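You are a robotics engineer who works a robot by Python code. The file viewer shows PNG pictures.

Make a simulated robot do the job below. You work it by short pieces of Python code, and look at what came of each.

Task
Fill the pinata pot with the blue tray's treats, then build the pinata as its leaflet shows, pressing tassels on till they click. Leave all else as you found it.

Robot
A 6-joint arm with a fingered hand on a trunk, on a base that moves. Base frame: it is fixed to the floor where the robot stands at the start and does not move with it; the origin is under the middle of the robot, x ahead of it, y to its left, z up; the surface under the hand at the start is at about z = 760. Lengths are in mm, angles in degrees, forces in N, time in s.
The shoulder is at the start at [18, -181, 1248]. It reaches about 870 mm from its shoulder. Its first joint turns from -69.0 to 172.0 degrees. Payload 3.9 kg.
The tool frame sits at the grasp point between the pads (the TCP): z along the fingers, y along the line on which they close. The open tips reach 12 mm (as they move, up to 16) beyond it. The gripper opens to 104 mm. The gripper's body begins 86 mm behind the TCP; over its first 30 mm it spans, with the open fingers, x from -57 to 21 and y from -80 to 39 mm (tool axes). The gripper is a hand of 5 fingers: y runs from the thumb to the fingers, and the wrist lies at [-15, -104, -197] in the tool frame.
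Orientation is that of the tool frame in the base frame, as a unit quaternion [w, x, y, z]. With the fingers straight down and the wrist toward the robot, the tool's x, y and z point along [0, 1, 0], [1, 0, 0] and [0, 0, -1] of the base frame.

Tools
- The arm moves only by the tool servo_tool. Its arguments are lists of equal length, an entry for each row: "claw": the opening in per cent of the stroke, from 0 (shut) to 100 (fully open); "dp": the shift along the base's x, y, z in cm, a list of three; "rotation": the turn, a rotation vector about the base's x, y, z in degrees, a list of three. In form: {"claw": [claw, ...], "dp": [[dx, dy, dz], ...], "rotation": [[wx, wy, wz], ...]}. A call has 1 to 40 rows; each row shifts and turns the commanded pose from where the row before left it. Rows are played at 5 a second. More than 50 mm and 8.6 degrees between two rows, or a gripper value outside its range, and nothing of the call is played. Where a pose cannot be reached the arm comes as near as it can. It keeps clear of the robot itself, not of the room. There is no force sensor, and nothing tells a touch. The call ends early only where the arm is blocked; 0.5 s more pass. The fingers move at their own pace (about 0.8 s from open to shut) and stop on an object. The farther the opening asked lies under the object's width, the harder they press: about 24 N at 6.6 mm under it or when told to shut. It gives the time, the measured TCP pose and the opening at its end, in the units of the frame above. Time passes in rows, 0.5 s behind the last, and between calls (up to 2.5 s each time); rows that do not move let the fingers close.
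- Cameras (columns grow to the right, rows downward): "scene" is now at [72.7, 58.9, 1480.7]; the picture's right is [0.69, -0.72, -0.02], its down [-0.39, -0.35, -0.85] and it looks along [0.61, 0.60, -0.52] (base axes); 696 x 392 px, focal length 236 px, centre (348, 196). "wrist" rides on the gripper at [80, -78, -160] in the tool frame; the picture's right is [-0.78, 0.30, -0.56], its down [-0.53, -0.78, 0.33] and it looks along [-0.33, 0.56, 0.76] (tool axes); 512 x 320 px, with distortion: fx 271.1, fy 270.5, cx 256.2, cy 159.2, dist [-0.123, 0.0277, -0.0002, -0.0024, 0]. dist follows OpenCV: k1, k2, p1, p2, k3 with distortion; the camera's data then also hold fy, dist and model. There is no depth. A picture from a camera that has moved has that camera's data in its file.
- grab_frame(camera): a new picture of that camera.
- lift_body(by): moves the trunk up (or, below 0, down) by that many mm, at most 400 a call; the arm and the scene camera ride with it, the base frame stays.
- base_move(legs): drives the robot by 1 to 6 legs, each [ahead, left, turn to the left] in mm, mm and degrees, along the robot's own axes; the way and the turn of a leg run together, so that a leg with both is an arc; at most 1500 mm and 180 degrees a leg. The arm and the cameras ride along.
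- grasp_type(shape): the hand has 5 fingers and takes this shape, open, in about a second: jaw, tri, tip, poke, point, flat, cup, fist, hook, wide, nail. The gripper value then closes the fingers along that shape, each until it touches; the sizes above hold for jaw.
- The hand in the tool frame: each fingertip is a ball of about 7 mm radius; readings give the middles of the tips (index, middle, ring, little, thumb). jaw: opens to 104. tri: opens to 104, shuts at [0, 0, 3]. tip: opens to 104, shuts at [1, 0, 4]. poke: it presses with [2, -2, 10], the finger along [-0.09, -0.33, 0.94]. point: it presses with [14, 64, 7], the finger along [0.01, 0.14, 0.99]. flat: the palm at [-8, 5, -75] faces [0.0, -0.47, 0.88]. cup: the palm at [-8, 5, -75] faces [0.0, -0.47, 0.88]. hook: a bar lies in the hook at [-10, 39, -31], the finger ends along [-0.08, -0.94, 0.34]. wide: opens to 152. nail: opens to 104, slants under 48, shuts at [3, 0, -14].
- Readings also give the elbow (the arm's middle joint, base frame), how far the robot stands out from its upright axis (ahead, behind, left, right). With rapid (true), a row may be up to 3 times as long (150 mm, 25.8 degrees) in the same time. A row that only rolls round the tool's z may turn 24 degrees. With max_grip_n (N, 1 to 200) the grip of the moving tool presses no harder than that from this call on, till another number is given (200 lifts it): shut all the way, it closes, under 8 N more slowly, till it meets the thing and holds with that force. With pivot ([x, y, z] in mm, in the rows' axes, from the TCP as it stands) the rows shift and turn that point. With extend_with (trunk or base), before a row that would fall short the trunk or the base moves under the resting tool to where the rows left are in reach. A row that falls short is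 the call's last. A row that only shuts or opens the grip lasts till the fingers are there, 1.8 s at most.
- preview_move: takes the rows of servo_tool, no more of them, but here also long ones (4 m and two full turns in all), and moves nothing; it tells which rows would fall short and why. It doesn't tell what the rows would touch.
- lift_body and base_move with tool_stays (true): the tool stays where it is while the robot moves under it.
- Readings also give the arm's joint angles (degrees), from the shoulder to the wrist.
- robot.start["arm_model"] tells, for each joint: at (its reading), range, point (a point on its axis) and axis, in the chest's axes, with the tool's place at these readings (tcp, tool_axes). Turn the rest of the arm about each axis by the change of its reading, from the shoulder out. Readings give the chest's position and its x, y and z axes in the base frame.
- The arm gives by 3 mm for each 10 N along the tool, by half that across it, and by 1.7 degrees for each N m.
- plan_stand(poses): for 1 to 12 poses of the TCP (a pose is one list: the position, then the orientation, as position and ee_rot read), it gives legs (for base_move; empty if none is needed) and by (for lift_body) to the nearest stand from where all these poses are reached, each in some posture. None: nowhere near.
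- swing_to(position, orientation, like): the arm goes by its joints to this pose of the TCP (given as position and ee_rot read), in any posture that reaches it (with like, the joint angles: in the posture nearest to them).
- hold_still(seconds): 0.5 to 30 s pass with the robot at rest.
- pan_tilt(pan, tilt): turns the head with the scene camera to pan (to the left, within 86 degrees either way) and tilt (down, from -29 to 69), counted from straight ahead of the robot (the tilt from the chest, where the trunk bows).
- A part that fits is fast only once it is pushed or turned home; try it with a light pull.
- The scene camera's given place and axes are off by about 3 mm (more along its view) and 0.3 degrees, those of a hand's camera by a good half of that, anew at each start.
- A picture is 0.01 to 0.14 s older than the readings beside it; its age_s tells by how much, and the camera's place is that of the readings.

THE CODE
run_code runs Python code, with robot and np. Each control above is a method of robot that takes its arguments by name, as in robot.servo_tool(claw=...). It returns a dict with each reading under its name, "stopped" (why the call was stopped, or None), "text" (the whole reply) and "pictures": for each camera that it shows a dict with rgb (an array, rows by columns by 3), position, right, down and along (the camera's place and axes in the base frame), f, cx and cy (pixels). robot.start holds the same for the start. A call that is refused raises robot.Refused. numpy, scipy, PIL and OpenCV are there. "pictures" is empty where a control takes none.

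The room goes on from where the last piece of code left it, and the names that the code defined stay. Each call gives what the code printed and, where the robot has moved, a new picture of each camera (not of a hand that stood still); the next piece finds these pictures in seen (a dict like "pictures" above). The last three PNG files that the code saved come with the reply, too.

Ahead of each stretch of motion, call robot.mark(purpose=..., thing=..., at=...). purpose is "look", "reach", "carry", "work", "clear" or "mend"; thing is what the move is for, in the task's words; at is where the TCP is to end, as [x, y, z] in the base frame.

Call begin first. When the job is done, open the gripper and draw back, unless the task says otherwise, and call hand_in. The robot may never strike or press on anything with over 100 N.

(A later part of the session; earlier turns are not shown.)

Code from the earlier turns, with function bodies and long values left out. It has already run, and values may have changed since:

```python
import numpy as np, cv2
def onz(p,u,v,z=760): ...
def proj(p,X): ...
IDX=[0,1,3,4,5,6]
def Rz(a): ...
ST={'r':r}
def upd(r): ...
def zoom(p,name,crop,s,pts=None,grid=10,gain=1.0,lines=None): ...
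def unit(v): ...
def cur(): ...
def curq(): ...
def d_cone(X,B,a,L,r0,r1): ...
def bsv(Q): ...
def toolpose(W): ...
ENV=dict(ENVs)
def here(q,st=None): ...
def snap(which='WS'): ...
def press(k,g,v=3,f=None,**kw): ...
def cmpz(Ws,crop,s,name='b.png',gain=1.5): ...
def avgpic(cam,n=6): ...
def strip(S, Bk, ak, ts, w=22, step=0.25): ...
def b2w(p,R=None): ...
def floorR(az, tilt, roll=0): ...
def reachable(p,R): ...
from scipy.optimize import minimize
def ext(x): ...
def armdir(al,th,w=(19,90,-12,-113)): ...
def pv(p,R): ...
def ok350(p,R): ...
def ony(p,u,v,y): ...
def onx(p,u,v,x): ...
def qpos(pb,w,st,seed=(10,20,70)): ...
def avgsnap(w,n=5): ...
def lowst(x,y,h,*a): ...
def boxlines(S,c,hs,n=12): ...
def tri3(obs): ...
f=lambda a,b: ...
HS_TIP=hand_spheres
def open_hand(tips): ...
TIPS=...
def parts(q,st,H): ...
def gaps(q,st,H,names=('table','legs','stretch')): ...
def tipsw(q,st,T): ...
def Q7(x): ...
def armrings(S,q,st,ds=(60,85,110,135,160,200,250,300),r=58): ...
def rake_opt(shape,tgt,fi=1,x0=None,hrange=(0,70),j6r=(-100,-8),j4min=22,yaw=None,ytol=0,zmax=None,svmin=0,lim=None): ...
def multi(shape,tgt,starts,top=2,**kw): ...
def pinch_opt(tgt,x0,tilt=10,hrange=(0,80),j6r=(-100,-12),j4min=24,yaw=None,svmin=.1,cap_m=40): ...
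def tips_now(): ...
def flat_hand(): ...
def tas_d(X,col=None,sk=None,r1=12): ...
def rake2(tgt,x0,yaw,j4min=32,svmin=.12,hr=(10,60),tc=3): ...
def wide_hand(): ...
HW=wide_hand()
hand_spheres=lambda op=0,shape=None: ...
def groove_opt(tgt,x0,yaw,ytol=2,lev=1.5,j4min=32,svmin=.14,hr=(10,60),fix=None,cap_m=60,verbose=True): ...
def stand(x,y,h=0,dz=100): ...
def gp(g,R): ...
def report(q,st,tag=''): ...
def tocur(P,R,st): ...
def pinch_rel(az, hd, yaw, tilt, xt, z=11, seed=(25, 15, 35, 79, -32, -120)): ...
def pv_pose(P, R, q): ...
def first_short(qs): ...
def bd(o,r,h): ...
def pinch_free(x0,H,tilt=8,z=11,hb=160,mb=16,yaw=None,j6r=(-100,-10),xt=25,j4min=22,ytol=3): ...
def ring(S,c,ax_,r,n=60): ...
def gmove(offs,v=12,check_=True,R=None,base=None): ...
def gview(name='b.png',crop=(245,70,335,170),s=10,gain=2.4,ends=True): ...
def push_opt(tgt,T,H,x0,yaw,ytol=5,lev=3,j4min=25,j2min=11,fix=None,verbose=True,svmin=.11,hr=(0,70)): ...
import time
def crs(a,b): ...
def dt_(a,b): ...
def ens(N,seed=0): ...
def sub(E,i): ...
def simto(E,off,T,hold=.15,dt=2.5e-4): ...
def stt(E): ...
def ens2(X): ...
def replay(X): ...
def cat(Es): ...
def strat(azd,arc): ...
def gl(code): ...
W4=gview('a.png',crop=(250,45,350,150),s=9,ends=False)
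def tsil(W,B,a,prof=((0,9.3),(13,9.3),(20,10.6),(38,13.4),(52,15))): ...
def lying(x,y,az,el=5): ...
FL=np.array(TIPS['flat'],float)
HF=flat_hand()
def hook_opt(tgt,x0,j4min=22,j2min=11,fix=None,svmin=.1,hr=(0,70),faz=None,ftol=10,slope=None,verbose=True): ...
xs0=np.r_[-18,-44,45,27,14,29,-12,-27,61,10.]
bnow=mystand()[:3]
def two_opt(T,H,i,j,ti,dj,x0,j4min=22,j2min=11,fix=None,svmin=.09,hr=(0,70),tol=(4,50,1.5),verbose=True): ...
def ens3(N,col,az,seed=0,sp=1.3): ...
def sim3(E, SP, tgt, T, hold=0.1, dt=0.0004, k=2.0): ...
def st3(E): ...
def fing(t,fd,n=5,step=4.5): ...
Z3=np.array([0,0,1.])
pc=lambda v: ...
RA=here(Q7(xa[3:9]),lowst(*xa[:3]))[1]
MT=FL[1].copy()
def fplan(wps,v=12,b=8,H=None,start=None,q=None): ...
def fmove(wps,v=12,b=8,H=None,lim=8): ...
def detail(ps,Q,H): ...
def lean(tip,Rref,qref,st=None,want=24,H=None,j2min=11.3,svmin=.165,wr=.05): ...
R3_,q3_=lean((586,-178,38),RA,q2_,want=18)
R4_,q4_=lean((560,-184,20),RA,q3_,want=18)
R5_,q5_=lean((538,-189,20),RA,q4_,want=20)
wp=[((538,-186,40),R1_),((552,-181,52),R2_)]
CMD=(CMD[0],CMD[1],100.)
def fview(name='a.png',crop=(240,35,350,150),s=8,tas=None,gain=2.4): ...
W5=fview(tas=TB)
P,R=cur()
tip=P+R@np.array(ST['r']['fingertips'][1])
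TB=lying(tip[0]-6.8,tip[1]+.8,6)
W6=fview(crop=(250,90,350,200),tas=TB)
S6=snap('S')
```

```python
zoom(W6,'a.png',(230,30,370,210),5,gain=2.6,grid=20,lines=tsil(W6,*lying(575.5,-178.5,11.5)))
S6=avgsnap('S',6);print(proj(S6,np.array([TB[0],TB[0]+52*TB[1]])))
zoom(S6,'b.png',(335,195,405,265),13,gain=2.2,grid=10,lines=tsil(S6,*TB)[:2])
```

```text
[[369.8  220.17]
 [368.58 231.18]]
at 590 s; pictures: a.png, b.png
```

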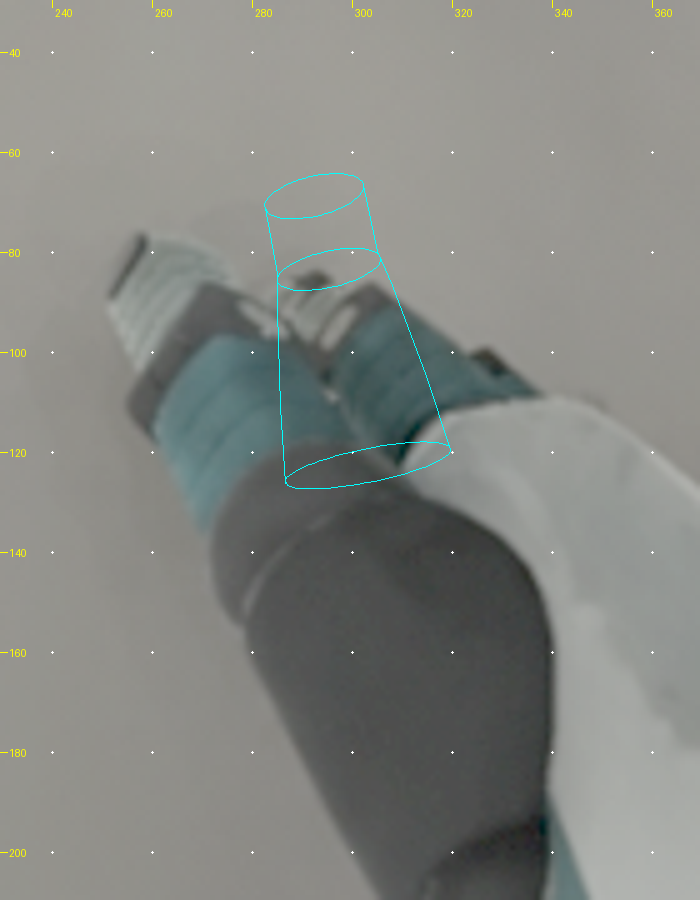

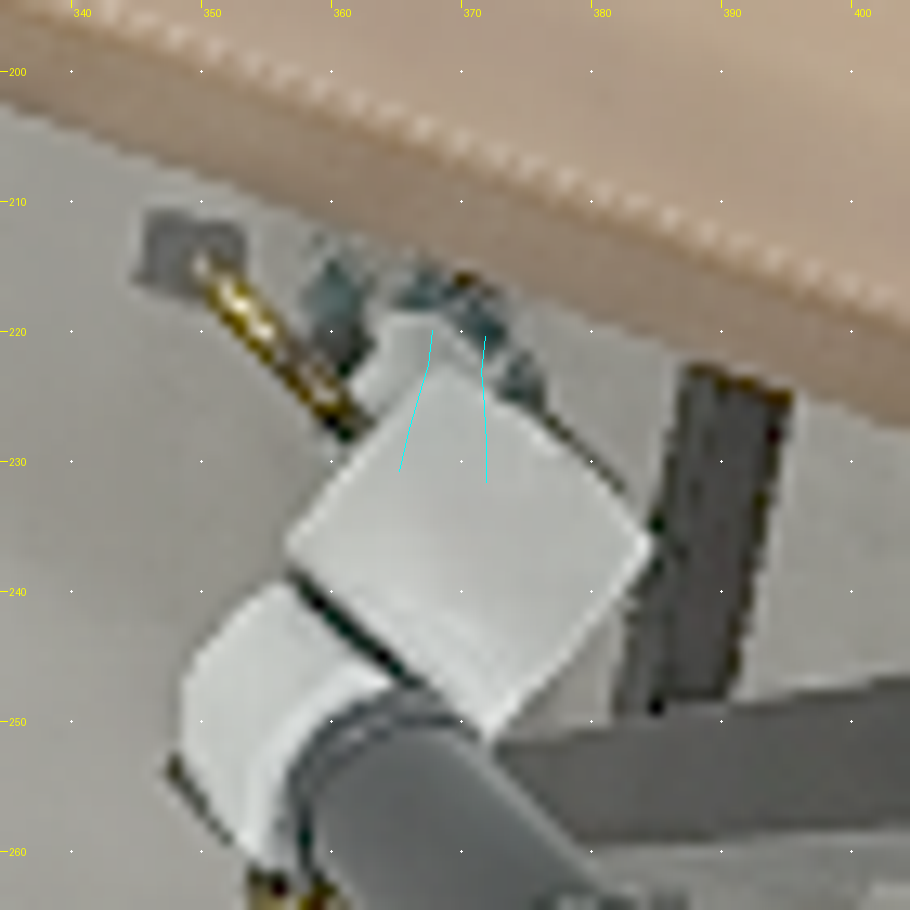

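```python
R6_,q6_=lean((545,-188,34),R5_,curq(),H=HW,want=20,wr=.3)
robot.mark(purpose='mend',thing='blue tassel on the floor',at=[float(v) for v in np.array([545,-188,34.])-R6_@MT])
fmove([((545,-188,34),R6_)],v=10)
upd(robot.grasp_type(shape='wide'));CMD=(CMD[0],CMD[1],100.)
W7=fview(crop=(230,70,350,210),s=7,tas=TB);print(ST['r']['fingertips'])
```

```text
[ 545. -188.   34.] margin 20 [ 18.  13.  43. -14. -26.  89.] turn [-0. -0. -0.] finger [ 0.62 -0.32 -0.72] tips [[548.0, -166.0, 42.0], [530.0, -205.0, 41.0]]
3 rows, clear 19 ik 0.0000 sv 0.19 j2 12.3 [ 18.  13.  43. -14. -26.  89.]
every row is in reach
t 591.1 at [ 455.3 -129.5   47.6] err [-0.45  0.96 -0.67] rot [ 0.18 -0.01  0.22] grip 96.0
joints [ 17.4  12.7  44.4 -14.4 -26.3  88.5] tips [[548.4, -163.9, 40.9], [545.0, -187.9, 34.0], [529.9, -204.0, 40.7]] [[11.6, 95.9, -23.8], [-11.3, 105.5, -19.7], [-32.5, 97.5, -24.3]]
[[6.3, 83.2, -14.7], [-11.2, 85.3, -14.6], [-28.8, 84.7, -17.0], [-47.1, 78.5, -38.4], [9.4, -74.8, -6.8]]
at 592 s; pictures: scene, wrist, a.png
```

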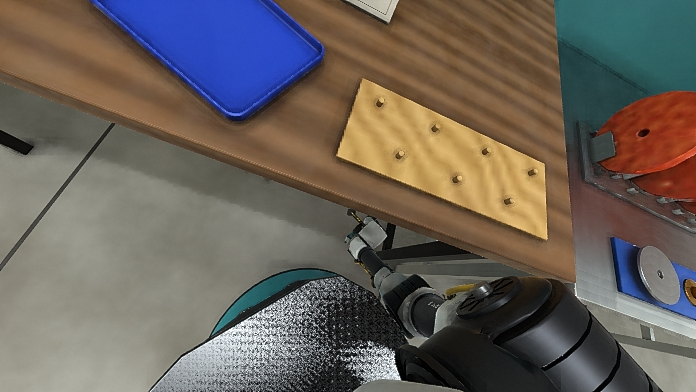

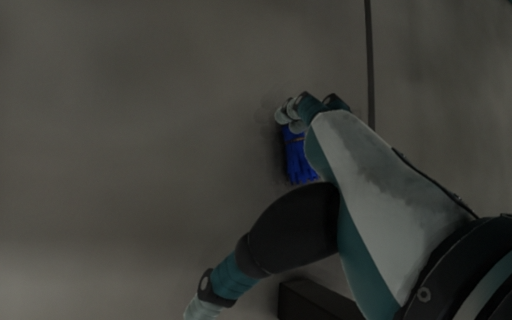

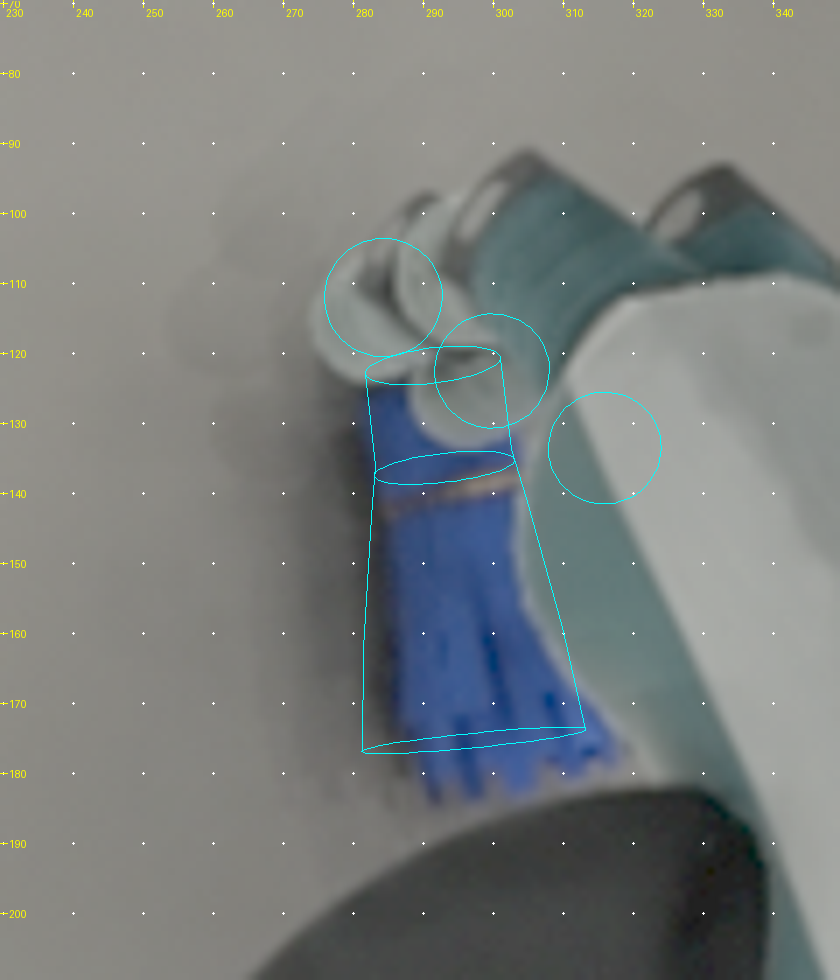

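```python
def tfit(W,tie,sk):
    T_=onz(W,*tie,z=10.6);S_=onz(W,*sk,z=14);d=T_-S_;az=np.degrees(np.arctan2(d[1],d[0]));B=T_+unit(d*[1,1,0])*14.5;print('collar',B[:2].round(1),'az %.1f'%az,'len %.1f'%(14.5+np.linalg.norm(d)),'skirt',S_.round(1));return lying(B[0],B[1],az),az
TB,taz=tfit(W7,(293.7,141),(303,180.5));zoom(W7,'a.png',(250,90,340,200),8,gain=2.4,lines=tsil(W7,*TB))
FWD=np.array(TIPS['wide'],float);MT=FWD[1].copy();FL_=FL;FL=FWD;HF_=HF;HF=HW
x=xs0.copy()
for t_,fa in [((540,-188,19),-24),((520,-197,19),-28),((500,-200,19),-34),((470,-190,19),-40)]:
    x=hook_opt(np.array(t_,float),x,fix=bnow,j4min=25,svmin=.16,faz=fa,ftol=4,slope=50)
```

```text
collar [ 528.8 -187.3] az 14.7 len 53.2 skirt [ 477.5 -200.7   14. ]
[ 540. -188.   19.] margin 15.0 ok base [-18. -44.  45.] q [ 29.  14.  26. -12. -26.  62.] sv 0.160 tips [[542.0, -171.0, 16.0], [541.0, -205.0, 24.0]] finger [ 0.6  -0.25 -0.76] {'tab/upper': 15, 'str/hand': 15}
[ 520. -197.   19.] margin 21.1 ok base [-18. -44.  45.] q [ 27.  12.  26. -22. -26.  85.] sv 0.160 tips [[526.0, -181.0, 17.0], [517.0, -213.0, 24.0]] finger [ 0.59 -0.37 -0.71] {'tab/upper': 21, 'str/hand': 21}
[ 500. -200.   19.] margin 25.6 ok base [-18. -44.  45.] q [ 25.  11.  31. -18. -31.  86.] sv 0.215 tips [[507.0, -185.0, 17.0], [496.0, -216.0, 24.0]] finger [ 0.54 -0.42 -0.72] {'tab/upper': 26, 'leg/hand': 32, 'str/hand': 25}
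[ 470. -190.   19.] margin 29.0 ok base [-18. -44.  45.] q [ 22.  11.  41.  -4. -43.  71.] sv 0.326 tips [[476.0, -175.0, 16.0], [467.0, -206.0, 25.0]] finger [ 0.43 -0.41 -0.8 ] {'tab/upper': 29, 'leg/hand': 29, 'str/hand': 31}
at 592 s; pictures: a.png
```

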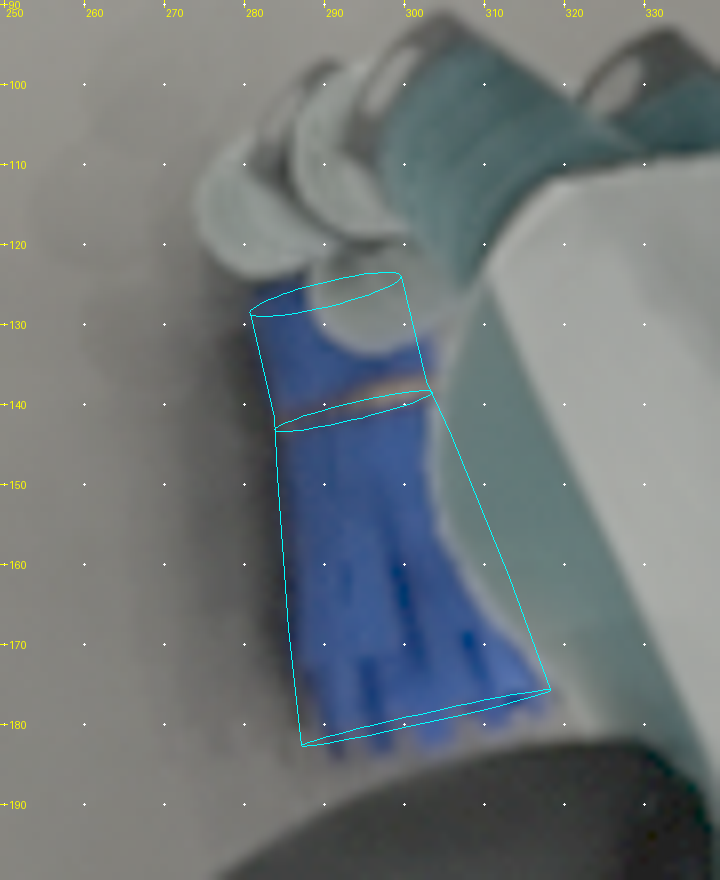

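```python
def tfit(W,tie,sk,off=(2,-2.5)):
    T_=onz(W,*(np.array(tie)+off),z=10.6);S_=onz(W,*(np.array(sk)+off),z=14);d=T_-S_;az=np.degrees(np.arctan2(d[1],d[0]));B=T_+unit(d*[1,1,0])*14.5;print('collar',B[:2].round(1),'az %.1f'%az,'len %.1f'%(14.5+np.linalg.norm(d)),'skirt',S_.round(1));return lying(B[0],B[1],az),az
TB,taz=tfit(W7,(293.7,141),(303,180.5));TCOL=TB[0];TSK=TB[0]+52*TB[1]
xw=hook_opt(np.array([539,-191,17.]),xs0,fix=bnow,j4min=25,svmin=.14,faz=-28,ftol=2,slope=50);RW=here(Q7(xw[3:9]),lowst(*xw[:3]))[1]
def wsph(tip,R,n=3):
    D=[unit(np.array(d,float)) for d in ([-2,21,29],[0,15,36],[0,21,30])];return np.vstack([fing(tip+R@(FWD[i]-FWD[1]),R@D[i],n=n,step=6) for i in range(3)])
print(wsph(np.array([539,-191,17.]),RW).round(1))
def dirv(d_): return np.array([np.cos(np.radians(d_)),np.sin(np.radians(d_)),0])
ax=dirv(taz);nn=dirv(taz+90);t0=time.time();n_=16;cases=[(z_,e_,d_) for z_ in (19,13) for e_ in (-6,-4,-2) for d_ in (190,205,220)]
SP=np.repeat(np.array([wsph(TCOL*[1,1,0]+ax*10+nn*e_+Z3*z_,RW) for z_,e_,d_ in cases]),n_,0);DV=np.repeat(np.array([dirv(c_[2]) for c_ in cases]),n_,0)
E=cat([ens3(n_,TCOL,taz) for _ in cases]);out=[]
for s_ in (20,40): E=sim3(E,SP,DV*s_,.6);out.append((*st3(E),E['Fm']))
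for i,cs in enumerate(cases):
    sl=slice(n_*i,n_*i+n_);print(cs,[(pc(o[0][sl,0]),pc(o[0][sl,1]),pc(o[1][sl])) for o in out],'F %.1f'%np.percentile(out[1][3][sl],90))
print(time.time()-t0)
```

```text
collar [ 531.5 -189.5] az 14.6 len 53.4 skirt [ 480. -203.   14.]
[ 539. -191.   17.] margin 13.9 ok base [-18. -44.  45.] q [ 30.  14.  25.  -7. -24.  74.] sv 0.154 tips [[545.0, -175.0, 16.0], [535.0, -208.0, 21.0]] finger [ 0.57 -0.33 -0.75] {'tab/upper': 14, 'str/hand': 14, 'str/wrist': 20}
[[ 545.3 -175.3   16.1    7. ]
 [ 544.3 -173.9   21.9    7.2]
 [ 543.3 -172.4   27.6    7.3]
 [ 539.  -191.    17.     7. ]
 [ 539.1 -190.4   23.     7.2]
 [ 539.2 -189.8   28.9    7.3]
 [ 535.2 -207.7   20.5    7. ]
 [ 534.1 -206.6   26.3    7.2]
 [ 533.  -205.5   32.1    7.3]]
(19, -6, 190) [([516, 517, 517], [-195, -193, -192], [8, 10, 12]), ([497, 497, 498], [-199, -197, -195], [2, 7, 10])] F 0.9
(19, -6, 205) [([517, 518, 518], [-198, -196, -195], [6, 8, 10]), ([500, 500, 501], [-206, -204, -203], [-6, -3, 1])] F 0.4
(19, -6, 220) [([520, 521, 521], [-201, -199, -198], [2, 4, 7]), ([506, 507, 508], [-213, -211, -210], [-17, -13, -10])] F 0.1
(19, -4, 190) [([516, 517, 517], [-196, -194, -193], [4, 8, 12]), ([497, 497, 498], [-199, -198, -196], [3, 7, 10])] F 1.3
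(19, -4, 205) [([517, 517, 518], [-199, -197, -196], [5, 8, 9]), ([499, 500, 500], [-206, -205, -204], [-7, -3, 1])] F 0.6
(19, -4, 220) [([519, 520, 520], [-201, -199, -198], [2, 5, 7]), ([505, 505, 506], [-213, -212, -211], [-15, -12, -8])] F 0.2
(19, -2, 190) [([515, 516, 516], [-194, -194, -192], [9, 13, 16]), ([496, 496, 497], [-198, -197, -196], [8, 12, 18])] F 0.7
(19, -2, 205) [([517, 517, 518], [-198, -198, -196], [2, 7, 10]), ([499, 499, 499], [-206, -205, -204], [-3, 2, 5])] F 0.6
(19, -2, 220) [([519, 519, 520], [-201, -200, -199], [3, 5, 6]), ([504, 505, 505], [-212, -211, -211], [-14, -9, -4])] F 0.3
(13, -6, 190) [([515, 516, 517], [-196, -193, -192], [6, 10, 13]), ([496, 497, 498], [-199, -197, -195], [1, 5, 9])] F 0.8
(13, -6, 205) [([517, 517, 518], [-198, -196, -195], [5, 7, 9]), ([500, 500, 501], [-206, -204, -203], [-8, -5, -1])] F 0.5
(13, -6, 220) [([520, 520, 521], [-201, -200, -199], [0, 2, 5]), ([506, 506, 507], [-213, -212, -211], [-18, -15, -10])] F 0.1
(13, -4, 190) [([515, 516, 517], [-195, -194, -193], [4, 10, 13]), ([496, 497, 497], [-198, -198, -197], [2, 7, 12])] F 0.8
(13, -4, 205) [([517, 517, 518], [-199, -197, -196], [5, 7, 10]), ([499, 500, 500], [-206, -205, -203], [-7, -4, 1])] F 0.6
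(13, -4, 220) [([519, 520, 520], [-201, -200, -199], [2, 3, 7]), ([505, 505, 506], [-213, -211, -211], [-15, -10, -8])] F 0.3
(13, -2, 190) [([515, 516, 516], [-194, -193, -192], [9, 13, 17]), ([496, 496, 496], [-198, -197, -196], [8, 14, 20])] F 0.6
(13, -2, 205) [([517, 517, 517], [-198, -197, -196], [3, 9, 12]), ([498, 499, 499], [-206, -205, -204], [-4, 2, 7])] F 0.5
(13, -2, 220) [([519, 519, 520], [-201, -199, -199], [3, 5, 7]), ([504, 504, 505], [-212, -211, -210], [-12, -7, -4])] F 0.3
15.488759994506836
at 592 s; pictures: none, as the robot has not moved
```

```python
for t_ in [(490,-180,13),(470,-170,13),(450,-155,13),(430,-130,13),(410,-80,13)]:
    for yw in (-30,-60,-90):
        r_=max((pinch_opt(np.array(t_,float),x_,tilt=13,yaw=yw,j4min=24,svmin=.12,hrange=(10,100)) for x_ in (xs0,np.r_[-30,0,60,20,16,35,0,-45,60,10.])),key=lambda r:r[0]);print(r_[2])
```

```text
[ 490. -180.   13.] margin -34.9 base [  36. -400.   94.] q [ 27.  17.  24.   4. -42. 119.] sv 0.134 yaw -35 ytilt -14 xtilt -9 hdist 269
[ 490. -180.   13.] margin -29.9 base [  15. -269.   79.] q [ 27.  17.  24.  12. -40. 128.] sv 0.120 yaw -65 ytilt -17 xtilt -6 hdist 258
[ 490. -180.   13.] margin -34.4 base [ 26. -97.  55.] q [ 29.  16.  24.  10. -46. 135.] sv 0.124 yaw -93 ytilt -13 xtilt -6 hdist 255
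[ 470. -170.   13.] margin -15.7 base [-33. -71.  48.] q [ 29.  16.  24. -13. -21.  91.] sv 0.137 yaw -32 ytilt -17 xtilt -3 hdist 298
[ 470. -170.   13.] margin -52.0 base [  84. -400.   95.] q [ 29.  15.  25.  17. -49. 139.] sv 0.120 yaw -65 ytilt -15 xtilt -9 hdist 220
[ 470. -170.   13.] margin -59.6 base [  86. -400.   96.] q [ 29.  16.  27.  32. -54. 159.] sv 0.118 yaw -95 ytilt -14 xtilt -8 hdist 201
Traceback (most recent call last):
  File "code381", line 3, in <module>
    r_=max((pinch_opt(np.array(t_,float),x_,tilt=13,yaw=yw,j4min=24,svmin=.12,hrange=(10,100)) for x_ in (xs0,np.r_[-30,0,60,20,16,35,0,-45,60,10.])),key=lambda r:r[0]);print(r_[2])
  File "code381", line 3, in <genexpr>
    r_=max((pinch_opt(np.array(t_,float),x_,tilt=13,yaw=yw,j4min=24,svmin=.12,hrange=(10,100)) for x_ in (xs0,np.r_[-30,0,60,20,16,35,0,-45,60,10.])),key=lambda r:r[0]);print(r_[2])
            ~~~~~~~~~^^^^^^^^^^^^^^^^^^^^^^^^^^^^^^^^^^^^^^^^^^^^^^^^^^^^^^^^^^^^^^^^^^^^^^^^^
  File "code323", line 14, in pinch_opt
    r=minimize(lambda x:-x[9]/10,x0,method='SLSQP',constraints=[dict(type='ineq',fun=cons),dict(type='eq',fun=eq)],bounds=[(-500,90),(-400,700),hrange,(-60,160),(-10,100),(j4min,120),(-155,155),j6r,(-163,163),(-80,cap_m)],options=dict(maxiter=80,ftol=1e-3))
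  File "code323", line 9, in cons
    low=al[al[:,2]<450];c=[v-x[9] for v in g.values()]+[np.linalg.norm(np.array(x[:2])-(345,-205))-324,(np.sin(np.radians(tilt))-R[2,1])*100,(np.sin(np.radians(tilt))+R[2,1])*100,(bsv(q[None])[0]-svmin)*500,(np.linalg.norm(low[:,:2]-x[:2],axis=1)-low[:,3]).min()-284-15]
                                                                                                                                                                                                               ~~~~~~~~~~~~~~~~~~~~~~~~~~~~~~~~~~~~~~~~~~~~~~~~~~~~~^^
ValueError: zero-size array to reduction operation minimum which has no identity
at 592 s; pictures: none, as the robot has not moved
```

```python
def lev(yaw,pitch=-21): return Rz(yaw)@np.array([[0,np.cos(np.radians(pitch)),np.sin(np.radians(pitch))],[1,0,0],[0,np.sin(np.radians(pitch)),-np.cos(np.radians(pitch))]])
t0=time.time();n_=20
print('broadside rake, az 60, push 150')
cases=[(z_,p_,t_) for z_ in (8.7,11) for p_ in (-21,-8) for t_ in (18,30)];col=np.array([510,-160,9.3])
SP=np.repeat(np.array([wsph(col*[1,1,0]-dirv(60)*t_-dirv(150)*22+Z3*z_,lev(-30,p_)) for z_,p_,t_ in cases]),n_,0)
E=cat([ens3(n_,col,60) for _ in cases]);out=[]
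for s_ in (35,70): E=sim3(E,SP,dirv(150)*s_,.7,hold=.3);out.append((*st3(E),E['Fm']))
for i,cs in enumerate(cases):
    sl=slice(n_*i,n_*i+n_);print(cs,[(pc(o[0][sl,0]),pc(o[0][sl,1]),pc(o[1][sl])) for o in out],'F',np.percentile(out[1][3][sl],[50,90]).round(1))
print('turn to broadside')
cases=[(z_,e_,d_) for z_ in (18,11) for e_ in (0,4) for d_ in (170,155,140)]
SP=np.repeat(np.array([wsph(TCOL*[1,1,0]+ax*10+nn*e_+Z3*z_,lev(-22)) for z_,e_,d_ in cases]),n_,0);DV=np.repeat(np.array([dirv(c_[2]) for c_ in cases]),n_,0)
E=cat([ens3(n_,TCOL,taz) for _ in cases]);out=[]
for s_ in (30,60): E=sim3(E,SP,DV*s_,.7,hold=.2);out.append((*st3(E),E['Fm']))
for i,cs in enumerate(cases):
    sl=slice(n_*i,n_*i+n_);print(cs,[(pc(o[0][sl,0]),pc(o[0][sl,1]),pc(o[1][sl])) for o in out],'F',np.percentile(out[1][3][sl],[50,90]).round(1))
print(time.time()-t0)
```

```text
broadside rake, az 60, push 150
(8.7, -21, 18) [([474, 497, 498], [-154, -152, -128], [40, 55, 62]), ([454, 475, 492], [-147, -141, -100], [-28, 26, 68])] F [15.4 19.5]
(8.7, -21, 30) [([485, 499, 502], [-155, -152, -146], [48, 53, 56]), ([413, 480, 492], [-188, -143, -128], [-157, 44, 63])] F [15.6 22.3]
(8.7, -8, 18) [([486, 494, 497], [-153, -151, -146], [33, 57, 62]), ([457, 471, 487], [-145, -140, -130], [-1, 44, 71])] F [10.8 21. ]
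(8.7, -8, 30) [([483, 499, 501], [-154, -152, -139], [40, 54, 64]), ([450, 483, 490], [-163, -145, -131], [39, 49, 128])] F [14.7 19.5]
(11, -21, 18) [([490, 496, 500], [-154, -152, -150], [43, 55, 60]), ([463, 476, 491], [-147, -142, -137], [-27, 20, 59])] F [13.2 16.4]
(11, -21, 30) [([475, 499, 502], [-154, -153, -147], [47, 54, 60]), ([449, 486, 492], [-171, -145, -138], [-22, 45, 66])] F [14.6 20.2]
(11, -8, 18) [([482, 491, 499], [-154, -151, -146], [43, 57, 62]), ([452, 471, 488], [-147, -142, -132], [-5, 41, 75])] F [12. 17.]
(11, -8, 30) [([481, 500, 501], [-155, -154, -144], [51, 54, 68]), ([447, 480, 495], [-176, -144, -126], [-7, 48, 73])] F [15.3 20.2]
turn to broadside
(18, 0, 170) [([505, 506, 508], [-187, -185, -185], [25, 28, 31]), ([478, 481, 486], [-185, -182, -181], [30, 37, 42])] F [2.3 3.4]
(18, 0, 155) [([508, 509, 512], [-182, -179, -179], [29, 33, 36]), ([483, 494, 499], [-175, -171, -169], [17, 30, 36])] F [4.1 5.1]
(18, 0, 140) [([513, 516, 523], [-182, -175, -173], [11, 33, 38]), ([492, 504, 508], [-174, -165, -157], [4, 25, 32])] F [4.1 4.9]
(18, 4, 170) [([504, 507, 508], [-185, -183, -182], [27, 33, 38]), ([477, 485, 488], [-183, -181, -180], [23, 30, 35])] F [3.5 4.3]
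(18, 4, 155) [([508, 512, 513], [-182, -178, -176], [11, 32, 38]), ([482, 491, 498], [-177, -172, -165], [6, 22, 31])] F [3.9 4.7]
(18, 4, 140) [([514, 518, 521], [-180, -178, -172], [-2, 9, 32]), ([491, 495, 503], [-173, -171, -157], [-17, 2, 15])] F [3.9 6.6]
(11, 0, 170) [([504, 505, 506], [-184, -183, -180], [14, 25, 27]), ([475, 477, 479], [-179, -178, -178], [17, 33, 36])] F [1.5 2.7]
(11, 0, 155) [([507, 508, 509], [-178, -177, -176], [13, 28, 32]), ([481, 483, 488], [-168, -166, -165], [21, 27, 32])] F [2.9 4.5]
(11, 0, 140) [([512, 514, 516], [-175, -172, -171], [12, 27, 30]), ([491, 495, 504], [-163, -160, -155], [8, 21, 25])] F [6.1 8.2]
(11, 4, 170) [([445, 494, 583], [-166, -31, -1], [-94, -52, 101]), ([431, 599, 726], [-168, -94, 32], [-167, -77, 156])] F [0. 1.]
(11, 4, 155) [([445, 494, 583], [-166, -31, -1], [-94, -52, 101]), ([438, 599, 726], [-170, -94, 32], [-162, -77, 157])] F [0.  0.2]
(11, 4, 140) [([445, 494, 583], [-166, -31, -1], [-94, -52, 101]), ([442, 599, 726], [-168, -94, 32], [-164, -77, 157])] F [0.  0.2]
32.98176598548889
at 592 s; pictures: none, as the robot has not moved
```

```python
HT=HS_TIP(104);print(HT.shape)
def one_opt(tip,H,tgt,x0,tas=None,j4min=24,j2min=11,fix=None,svmin=.12,hr=(0,90),cap_m=40,verbose=True,yaw=None):
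    tip=np.array(tip,float);oth=H[np.linalg.norm(H[:,:3]-tip,axis=1)>14]
    def un(x): return Q7(x[3:9]),lowst(*x[:3])
    def cons(x):
        q,st=un(x);g=gaps(q,st,H[::2]);p,R=here(q,st);o=p+oth[:,:3]@R.T;c=[(o[:,2]-oth[:,3]).min()-1.5,(bsv(q[None])[0]-svmin)*500,bd(parts(q,lowst(0,0,0),H[::4]),284,160)-14]
        if tas is not None: c.append((d_cone(o,tas[0],tas[1],50,9.3,14)-oth[:,3]).min()-1.5)
        if yaw is not None: e=(np.degrees(np.arctan2(R[1,1],R[0,1]))-yaw[0]+180)%360-180;c+=[yaw[1]-e,yaw[1]+e]
        return np.array([v-x[9] for v in g.values()]+c)/10
    bb=[(-300,90),(-400,500),hr] if fix is None else [(v-.01,v+.01) for v in fix]
    r=minimize(lambda x:-x[9]/10,x0,method='SLSQP',constraints=[dict(type='ineq',fun=cons),dict(type='eq',fun=lambda x:(tipsw(*un(x),[tip])[0]-tgt)/10)],bounds=bb+[(-60,160),(j2min,100),(j4min,120),(-155,155),(-100,-10),(-163,163),(-80,cap_m)],options=dict(maxiter=150,ftol=1e-4))
    q,st=un(r.x);p,R=here(q,st)
    if verbose: print(np.round(tgt),'margin %.1f'%r.x[9],'ok' if np.abs(p+R@tip-tgt).max()<.5 and cons(r.x).min()>-.05 else 'BAD','base',r.x[:3].round(),'q',q[IDX].round(),'sv %.3f'%bsv(q[None])[0],'yaw %.0f pitch %.0f roll %.0f'%(np.degrees(np.arctan2(R[1,1],R[0,1])),np.degrees(np.arcsin(R[2,1])),np.degrees(np.arcsin(R[2,0]))),{k[0][:3]+'/'+k[1]:round(v) for k,v in gaps(q,st,H).items() if v<r.x[9]+5})
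    return r.x
for sh in (0,28):
  tb=(TB[0]-ax*sh,TB[1]);g_=tb[0]*[1,1,0]+ax*9.5+(0,0,9.5);print('shift',sh)
  for fx in (bnow,None):
    one_opt(FWD[1],HW,g_,xs0,tb,fix=fx);one_opt(FWD[0],HW,g_,xs0,tb,fix=fx);one_opt(HT[0,:3],HT,g_,xs0,tb,fix=fx)
print(HT[0])
```

```text
(104, 4)
shift 0
[ 541. -187.   10.] margin -7.5 ok base [-18. -44.  45.] q [ 31.  16.  24.  14. -22.  44.] sv 0.120 yaw -14 pitch -26 roll -4 {'str/hand': -7, 'str/wrist': -6}
[ 541. -187.   10.] margin -22.9 BAD base [-18. -44.  45.] q [ 30.  17.  24.  14. -21.  42.] sv 0.120 yaw -12 pitch -26 roll -5 {'str/hand': -23}
[ 541. -187.   10.] margin -15.4 BAD base [-18. -44.  45.] q [ 30.  17.  25.  18. -16. 123.] sv 0.120 yaw -83 pitch -35 roll 15 {'str/hand': -15, 'str/wrist': -12}
[ 541. -187.   10.] margin 0.1 ok base [ -8. -47.  42.] q [ 30.  13.  24.  -6. -19.  60.] sv 0.141 yaw -14 pitch -23 roll -5 {'str/hand': 0, 'str/wrist': 1}
[ 541. -187.   10.] margin 1.5 ok base [ -1. -55.  40.] q [ 32.  11.  24. -16. -29.  53.] sv 0.153 yaw -9 pitch -26 roll -16 {'tab/upper': 1, 'str/hand': 1}
[ 541. -187.   10.] margin 0.4 ok base [  -9. -113.   53.] q [ 30.  15.  24.  -1. -21. 143.] sv 0.142 yaw -80 pitch -29 roll 13 {'tab/upper': 0, 'leg/fore': 0, 'str/hand': 0, 'str/wrist': 5}
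shift 28
[ 514. -194.   10.] margin -5.4 ok base [-18. -44.  45.] q [ 24.  13.  26. -14. -15.  72.] sv 0.120 yaw -14 pitch -20 roll -5 {'str/hand': -6, 'str/wrist': -5}
[ 514. -194.   10.] margin 6.5 ok base [-18. -44.  45.] q [ 31.  14.  24.  -6. -34.  50.] sv 0.149 yaw -13 pitch -30 roll -19 {'leg/hand': 11, 'str/hand': 5}
[ 514. -194.   10.] margin 5.4 ok base [-18. -44.  45.] q [ 30.  15.  24.   0. -22. 150.] sv 0.141 yaw -96 pitch -30 roll 13 {'str/hand': 0, 'str/wrist': 10}
[ 514. -194.   10.] margin -5.5 ok base [-21. -41.  45.] q [ 25.  13.  26. -12. -15.  69.] sv 0.123 yaw -14 pitch -21 roll -5 {'str/hand': -6, 'str/wrist': -5}
[ 514. -194.   10.] margin 12.7 ok base [-12. -53.  43.] q [ 30.  11.  24. -20. -33.  60.] sv 0.160 yaw -12 pitch -26 roll -21 {'tab/upper': 13, 'leg/hand': 11, 'str/hand': 12}
[ 514. -194.   10.] margin 12.4 ok base [-15. -91.  48.] q [ 30.  12.  24. -17. -24. 163.] sv 0.141 yaw -90 pitch -26 roll 15 {'tab/upper': 12, 'leg/fore': 17, 'str/hand': 11}
[ 0.  59.   3.5  7.5]
at 592 s; pictures: none, as the robot has not moved
```

```python
t0=time.time();n_=24;col=np.array([497,-201,9.3]);az0=3
cases=[(z_,e_,cr) for z_ in (9,11) for e_ in (-2.5,0) for cr in (35,55,70)]
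SP=np.repeat(np.array([[np.r_[col*[1,1,0]+dirv(az0)*9+dirv(az0+90)*e_+Z3*z_,7]] for z_,e_,cr in cases]),n_,0)
E=cat([ens3(n_,col,az0) for _ in cases]);CR=np.repeat([c_[2] for c_ in cases],n_);pos=np.tile(-dirv(az0)*4,(len(CR),1));E=sim3(E,SP,pos,.2,hold=.05);out=[];azs=np.full(len(CR),az0*1.)
for k_ in range(4):
    pos=pos+15*np.array([dirv(a_+180-c_) for a_,c_ in zip(azs-3,CR)]);E=sim3(E,SP,pos,.5,hold=.05);azs=azs-15*np.sin(np.radians(CR))*.4;out.append((*st3(E),E['Fm']))
for i,cs in enumerate(cases):
    sl=slice(n_*i,n_*i+n_);print(cs,[(pc(o[0][sl,0]),pc(o[0][sl,1]),pc(o[1][sl])) for o in out[1::2]],'F',np.percentile(np.max([o[3][sl] for o in out],0),[50,90]).round(1),'ball',(SP[sl.start,0,:2]+pos[sl.start,:2]).round())
print(time.time()-t0)
```

```text
(9, -2.5, 35) [([472, 472, 474], [-187, -186, -185], [-7, -2, 8]), ([450, 450, 451], [-167, -167, -166], [-6, 15, 21])] F [0.5 1.6] ball [ 456. -165.]
(9, -2.5, 55) [([479, 480, 482], [-181, -180, -179], [-7, 0, 13]), ([468, 468, 468], [-156, -154, -152], [2, 19, 26])] F [0.5 1.6] ball [ 474. -150.]
(9, -2.5, 70) [([486, 486, 489], [-178, -176, -176], [-9, 1, 16]), ([483, 483, 486], [-173, -157, -149], [1, 6, 17])] F [0.5 1.5] ball [ 490. -145.]
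(9, 0, 35) [([472, 472, 472], [-186, -185, -183], [4, 14, 20]), ([450, 451, 451], [-167, -166, -163], [7, 27, 35])] F [0.4 0.6] ball [ 456. -162.]
(9, 0, 55) [([479, 480, 480], [-179, -178, -176], [7, 17, 21]), ([468, 469, 472], [-165, -157, -149], [11, 23, 29])] F [0.3 0.5] ball [ 474. -148.]
(9, 0, 70) [([486, 486, 488], [-182, -175, -173], [4, 15, 17]), ([483, 485, 488], [-182, -168, -144], [-2, 12, 17])] F [0.3 0.4] ball [ 490. -142.]
(11, -2.5, 35) [([472, 472, 473], [-187, -187, -186], [-1, 8, 12]), ([450, 451, 451], [-169, -168, -167], [15, 26, 31])] F [0.4 0.9] ball [ 456. -165.]
(11, -2.5, 55) [([479, 480, 480], [-181, -181, -179], [-2, 14, 17]), ([468, 470, 472], [-165, -160, -156], [21, 24, 27])] F [0.4 1. ] ball [ 474. -150.]
(11, -2.5, 70) [([486, 486, 486], [-179, -178, -176], [-1, 15, 19]), ([482, 484, 485], [-176, -165, -155], [2, 10, 17])] F [0.3 1. ] ball [ 490. -145.]
(11, 0, 35) [([472, 472, 472], [-186, -186, -185], [11, 17, 23]), ([451, 451, 452], [-168, -167, -166], [26, 36, 44])] F [0.3 0.4] ball [ 456. -162.]
(11, 0, 55) [([479, 480, 480], [-179, -179, -178], [15, 21, 27]), ([469, 472, 475], [-172, -165, -157], [24, 28, 31])] F [0.3 0.4] ball [ 474. -148.]
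(11, 0, 70) [([486, 487, 487], [-181, -179, -174], [16, 19, 21]), ([483, 486, 487], [-180, -175, -163], [9, 16, 20])] F [0.3 0.4] ball [ 490. -142.]
12.427161693572998
at 592 s; pictures: none, as the robot has not moved
```

```python
def steer(col,az,prog,ds=2.):
    p=np.array(col[:2],float);o=[(0,p.copy(),az,prog[0][1])];s=0
    for L_,off in prog:
        for _ in range(int(L_/ds)):
            p=p-ds*dirv(az+off)[:2];az-=np.degrees(np.sin(np.radians(off))*ds/41);s+=ds;o.append((s,p.copy(),az,off))
    return o
PA=steer(TCOL,taz,[(80,38),(60,0),(80,-25)]);x=xw.copy()
for s_,p_,az_,off in PA[::10]:
    tb=lying(p_[0],p_[1],az_);tp=np.r_[p_,17]+dirv(az_)*7.5+dirv(az_+90)*(-4 if off>0 else 0);print(s_,p_.round(),'az %.0f'%az_,'skirt',(tb[0]+52*tb[1])[:2].round(),end=' | ')
    x=one_opt(FWD[1],HW,tp,x,tb,svmin=.15,j4min=25,cap_m=30)
```

```text
0 [ 532. -190.] az 15 skirt [ 481. -203.] | [ 540. -191.   17.] margin 15.5 ok base [-17. -47.  41.] q [ 33.  12.  25.  -9. -23.  89.] sv 0.153 yaw -39 pitch -21 roll 2 {'tab/upper': 16, 'str/hand': 16, 'str/wrist': 19}
20.0 [ 517. -204.] az -3 skirt [ 466. -201.] | [ 525. -208.   17.] margin 15.6 ok base [-15. -57.  42.] q [ 31.  11.  25. -16. -24. 112.] sv 0.151 yaw -54 pitch -20 roll 5 {'tab/upper': 16, 'str/hand': 16}
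40.0 [ 500. -213.] az -20 skirt [ 451. -195.] | [ 505. -219.   17.] margin 15.4 ok base [-12. -58.  48.] q [ 26.  12.  25. -22. -27. 101.] sv 0.156 yaw -37 pitch -16 roll -9 {'tab/upper': 15, 'str/hand': 15}
60.0 [ 480. -216.] az -37 skirt [ 439. -185.] | [ 484. -224.   17.] margin 22.6 ok base [-21. -56.  46.] q [ 28.  11.  25. -16. -32. 110.] sv 0.165 yaw -53 pitch -17 roll -6 {'tab/upper': 23, 'leg/hand': 24, 'str/hand': 23}
80.0 [ 460. -214.] az -54 skirt [ 430. -172.] | [ 462. -223.   17.] margin 26.6 ok base [-30. -55.  43.] q [ 33.  11.  25.  -6. -37. 119.] sv 0.161 yaw -74 pitch -20 roll -3 {'tab/upper': 27, 'leg/hand': 27, 'str/hand': 26}
100.0 [ 449. -198.] az -54 skirt [ 418. -156.] | [ 453. -204.   17.] margin 30.0 ok base [-36. -54.  43.] q [ 35.  11.  27.   1. -40. 122.] sv 0.175 yaw -83 pitch -23 roll -2 {'tab/upper': 30, 'leg/hand': 29}
120.0 [ 437. -182.] az -54 skirt [ 407. -140.] | [ 441. -188.   17.] margin 29.6 ok base [-41. -55.  38.] q [ 40.  11.  27.  13. -49.  92.] sv 0.150 yaw -75 pitch -33 roll -12 {'tab/upper': 30, 'leg/hand': 28, 'str/hand': 29, 'str/wrist': 32}
140.0 [ 425. -165.] az -54 skirt [ 395. -123.] | [ 430. -172.   17.] margin 29.2 ok base [-43. -57.  41.] q [ 39.  12.  28.  17. -55.  71.] sv 0.152 yaw -60 pitch -39 roll -17 {'tab/upper': 29, 'leg/hand': 27}
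160.0 [ 420. -146.] az -42 skirt [ 381. -111.] | [ 425. -151.   17.] margin 30.0 ok base [-43. -56.  43.] q [ 38.  11.  29.  16. -56.  72.] sv 0.168 yaw -58 pitch -39 roll -18 {'tab/upper': 30, 'leg/hand': 30}
180.0 [ 410. -129.] az -31 skirt [ 366. -102.] | [ 417. -132.   17.] margin 30.0 ok base [-43. -56.  45.] q [ 38.  11.  29.  17. -58.  71.] sv 0.167 yaw -57 pitch -40 roll -19 {'tab/upper': 30, 'leg/hand': 32}
200.0 [ 398. -113.] az -19 skirt [349. -97.] | [ 405. -116.   17.] margin 30.0 ok base [-44. -56.  47.] q [ 38.  11.  29.  18. -59.  71.] sv 0.162 yaw -58 pitch -41 roll -20 {'tab/upper': 30}
220.0 [ 382. -101.] az -7 skirt [331. -95.] | [ 389. -102.   17.] margin 30.0 ok base [-45. -55.  49.] q [ 38.  11.  28.  20. -61.  71.] sv 0.154 yaw -59 pitch -42 roll -22 {'tab/upper': 30}
at 592 s; pictures: none, as the robot has not moved
```

```python
print('pale foot',[onz(W4,u,v,0).round() for u,v in ((329,290),(350,300),(318,316))],'leg',[onz(W4,u,v,0).round() for u,v in ((222,262),(250,270),(205,298))],'seam',onz(W4,400,40,0).round(),onz(W4,370,120,0).round())
print([round(float(ENV['grey'](np.array([[480,y_,20.]]))[0])) for y_ in (-240,-280,-320)])
x=xw.copy();WP=[]
for (s_,p_,az_,off),yw in zip(PA[::10][:7],(-30,-36,-44,-54,-66,-68,-68)):
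    tb=lying(p_[0],p_[1],az_);tp=np.r_[p_,17]+dirv(az_)*7.5+dirv(az_+90)*(-4 if off>0 else 0);print(s_,'az %.0f'%az_,end=' | ')
    x=one_opt(FWD[1],HW,tp,x,tb,svmin=.15,j4min=25,cap_m=20,fix=bnow,yaw=(yw,3));q=Q7(x[3:9]);WP.append((tp,here(q,lowst(*bnow))[1],q));print('      tips',tipsw(q,lowst(*bnow),FWD).round().tolist())
```

```text
pale foot [array([ 379., -363.,    0.]), array([ 373., -422.,    0.]), array([ 344., -363.,    0.])] leg [array([ 378., -192.,    0.]), array([ 378., -226.,    0.]), array([ 344., -192.,    0.])] seam [ 729. -314.    0.] [ 594. -311.    0.]
[90, 50, 10]
0 az 15 | [ 540. -191.   17.] margin 14.0 ok base [-18. -44.  45.] q [ 30.  14.  25.  -6. -21.  84.] sv 0.151 yaw -33 pitch -21 roll -1 {'tab/upper': 14, 'str/hand': 14, 'str/wrist': 18}
      tips [[549.0, -177.0, 18.0], [540.0, -191.0, 17.0], [533.0, -207.0, 19.0], [525.0, -223.0, 43.0], [415.0, -97.0, 77.0]]
20.0 az -3 | [ 525. -208.   17.] margin 13.0 ok base [-18. -44.  45.] q [ 30.  14.  25.  -5. -28.  85.] sv 0.156 yaw -39 pitch -21 roll -6 {'tab/upper': 13, 'str/hand': 13}
      tips [[534.0, -194.0, 16.0], [525.0, -208.0, 17.0], [517.0, -223.0, 20.0], [509.0, -237.0, 45.0], [411.0, -101.0, 78.0]]
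40.0 az -20 | [ 505. -219.   17.] margin 15.6 ok base [-18. -44.  45.] q [ 30.  13.  25.  -9. -30.  96.] sv 0.160 yaw -47 pitch -20 roll -6 {'tab/upper': 16, 'str/hand': 16}
      tips [[517.0, -207.0, 16.0], [505.0, -219.0, 17.0], [496.0, -233.0, 21.0], [486.0, -245.0, 46.0], [406.0, -96.0, 73.0]]
60.0 az -37 | [ 484. -224.   17.] margin 20.0 ok base [-18. -44.  45.] q [ 28.  12.  27. -11. -34. 101.] sv 0.186 yaw -51 pitch -19 roll -8 {'tab/upper': 20, 'str/hand': 20}
      tips [[496.0, -212.0, 15.0], [484.0, -224.0, 17.0], [473.0, -237.0, 21.0], [463.0, -248.0, 47.0], [393.0, -94.0, 70.0]]
80.0 az -54 | [ 462. -223.   17.] margin 20.0 ok base [-18. -44.  45.] q [ 28.  11.  29.  -6. -39. 108.] sv 0.205 yaw -63 pitch -19 roll -9 {'tab/upper': 20, 'leg/hand': 24}
      tips [[476.0, -214.0, 15.0], [462.0, -222.0, 17.0], [449.0, -233.0, 21.0], [437.0, -242.0, 47.0], [400.0, -77.0, 72.0]]
100.0 az -54 | [ 453. -204.   17.] margin 20.0 ok base [-18. -44.  45.] q [ 29.  11.  32.  -1. -44. 109.] sv 0.234 yaw -69 pitch -21 roll -9 {'tab/upper': 20}
      tips [[468.0, -197.0, 15.0], [453.0, -204.0, 17.0], [439.0, -214.0, 21.0], [427.0, -222.0, 47.0], [406.0, -55.0, 78.0]]
120.0 az -54 | [ 441. -188.   17.] margin 20.0 ok base [-18. -44.  45.] q [ 28.  11.  36.   5. -48. 105.] sv 0.269 yaw -71 pitch -25 roll -11 {'tab/upper': 21}
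      tips [[456.0, -180.0, 15.0], [441.0, -188.0, 17.0], [428.0, -197.0, 22.0], [417.0, -206.0, 48.0], [401.0, -40.0, 86.0]]
at 592 s; pictures: none, as the robot has not moved
```

```python
MT=np.array([-11.2,84.3,-14.2]);OFF=np.array([.3,-.9,-.7])
robot.mark(purpose='mend',thing='blue tassel on the floor',at=[float(v) for v in WP[1][0]-WP[1][1]@MT])
wp=[(np.array([542.5,-190,31])+OFF,WP[0][1]),(np.array([542,-190,17.5])+OFF,WP[0][1]),(np.array([538.5,-192,17.5])+OFF,WP[0][1]),(WP[1][0]+OFF+(-1,1,.5),WP[1][1])]
ps,m,Q=fplan(wp,v=6,b=2);detail(ps,Q,HW)
fmove(wp,v=6,b=2)
TB=lying(517,-204,-3);W8=fview(crop=(240,80,350,200),s=8,tas=TB)
```

```text
15 rows, clear 13 ik 0.0001 sv 0.16 j2 13.1 [ 29.  14.  26.  -4. -28.  85.]
[ 528. -181.   35.] [ 19.  13.  42. -13. -26.  88.] {'str/hand': 19}
[ 531. -183.   34.] [ 20.  13.  42. -11. -27.  87.] {'str/hand': 18}
[ 534. -185.   33.] [ 21.  14.  41.  -9. -27.  86.] {'str/hand': 17}
[ 537. -187.   32.] [ 22.  14.  40.  -7. -28.  85.] {'str/hand': 16}
[ 540. -189.   31.] [ 23.  15.  39.  -5. -28.  84.] {'str/hand': 15}
[ 542. -191.   30.] [ 24.  15.  37.  -3. -28.  83.] {'str/hand': 14}
[ 543. -191.   24.] [ 26.  15.  33.  -4. -25.  83.] {'tab/upper': 18, 'str/hand': 15}
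[ 542. -191.   18.] [ 29.  14.  27.  -5. -22.  83.] {'tab/upper': 15, 'str/hand': 15, 'str/wrist': 20}
[ 538. -194.   17.] [ 29.  14.  26.  -6. -22.  84.] {'tab/upper': 15, 'str/hand': 13, 'str/wrist': 18}
[ 536. -196.   17.] [ 29.  14.  26.  -5. -23.  84.] {'tab/upper': 15, 'str/hand': 14, 'str/wrist': 19}
[ 533. -199.   17.] [ 29.  14.  26.  -5. -24.  84.] {'tab/upper': 15, 'str/hand': 14, 'str/wrist': 19}
[ 531. -201.   17.] [ 29.  14.  26.  -5. -25.  85.] {'tab/upper': 15, 'str/hand': 14}
[ 528. -204.   17.] [ 29.  14.  26.  -5. -26.  85.] {'tab/upper': 15, 'str/hand': 14}
[ 526. -206.   17.] [ 29.  14.  26.  -4. -27.  85.] {'tab/upper': 14, 'str/hand': 14}
[ 524. -208.   17.] [ 29.  14.  26.  -4. -28.  85.] {'tab/upper': 14, 'str/hand': 14}
15 rows, clear 13 ik 0.0001 sv 0.16 j2 13.1 [ 29.  14.  26.  -4. -28.  85.]
every row is in reach
t 595.7 at [ 466.4 -145.6   33.4] err [ 1.63  1.81 -0.03] rot [-0.14 -0.09  0.23] grip 151.7
joints [ 28.3  13.9  28.4  -4.9 -29.1  85.7] tips [[535.7, -191.2, 16.1], [525.2, -205.2, 16.7], [516.7, -219.0, 21.0]] [[6.3, 83.2, -14.7], [-11.1, 83.5, -13.6], [-27.6, 83.9, -16.6]]
at 596 s; pictures: scene, wrist, a.png
```

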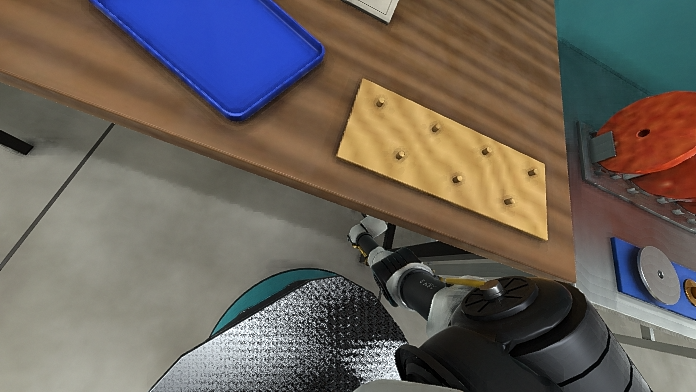

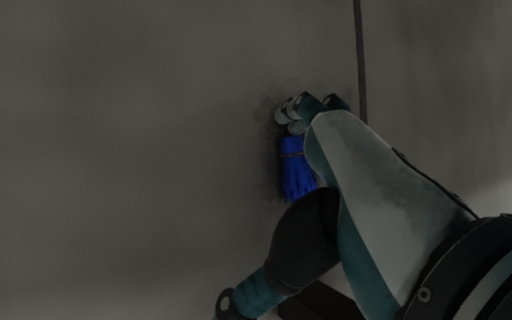

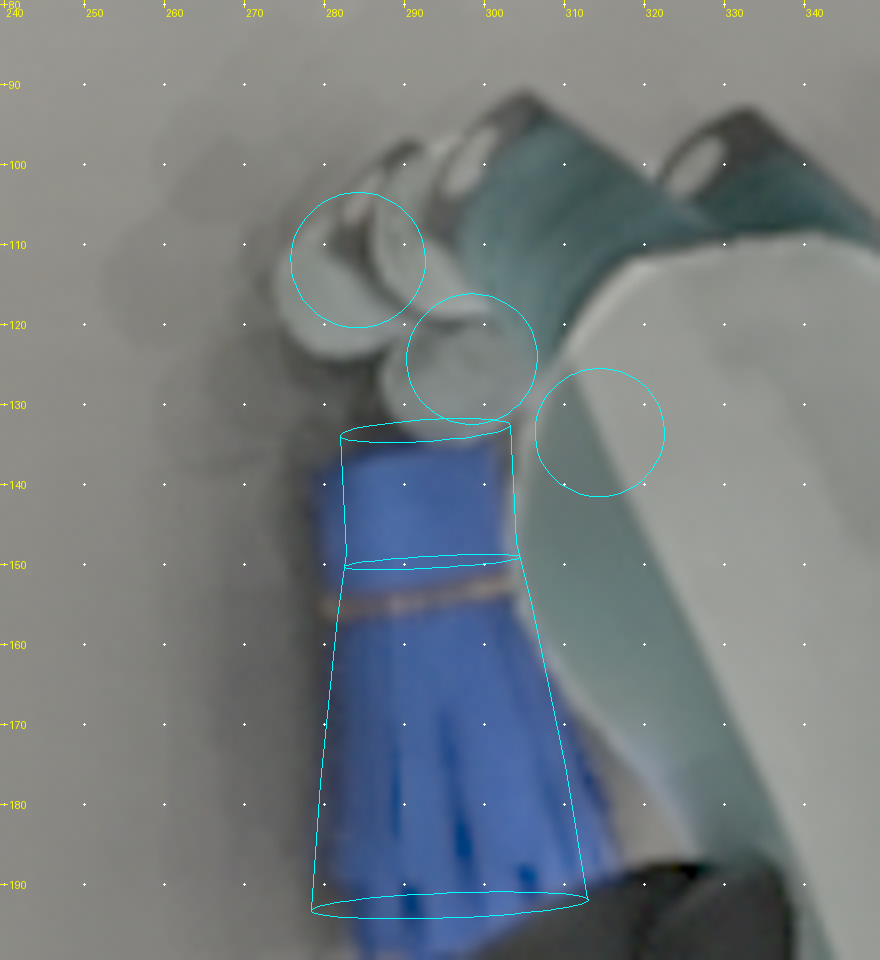

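```python
def tfit2(W,tie,mid,off=(2,-2.5),zm=13):
    T_=onz(W,*(np.array(tie)+off),z=10.6);S_=onz(W,*(np.array(mid)+off),z=zm);d=T_-S_;az=np.degrees(np.arctan2(d[1],d[0]));B=T_+unit(d*[1,1,0])*14.5;tb=lying(B[0],B[1],az)
    P,R=toolpose(W);t=P+R@np.array(ST['r']['fingertips'][1]);print('collar',B[:2].round(1),'az %.1f'%az,'skirt',(tb[0]+52*tb[1])[:2].round(1),'tip behind %.1f lateral %.1f z %.1f'%((t-B)@dirv(az),(t-B)@dirv(az+90),t[2]));return tb,az
def tshow(W,tb,name='a.png',crop=(240,90,350,215),s=7,off=(2,-2.5)):
    zoom(W,name,crop,s,gain=2.4,grid=10,lines=[l-np.array(off) for l in tsil(W,*tb)])
TB,taz=tfit2(W8,(291.7,154.3),(298,186));tshow(W8,TB)
```

```text
collar [ 515.2 -201.4] az 7.5 skirt [ 463.8 -208.2] tip behind 8.5 lateral -5.4 z 16.1
at 596 s; pictures: a.png
```

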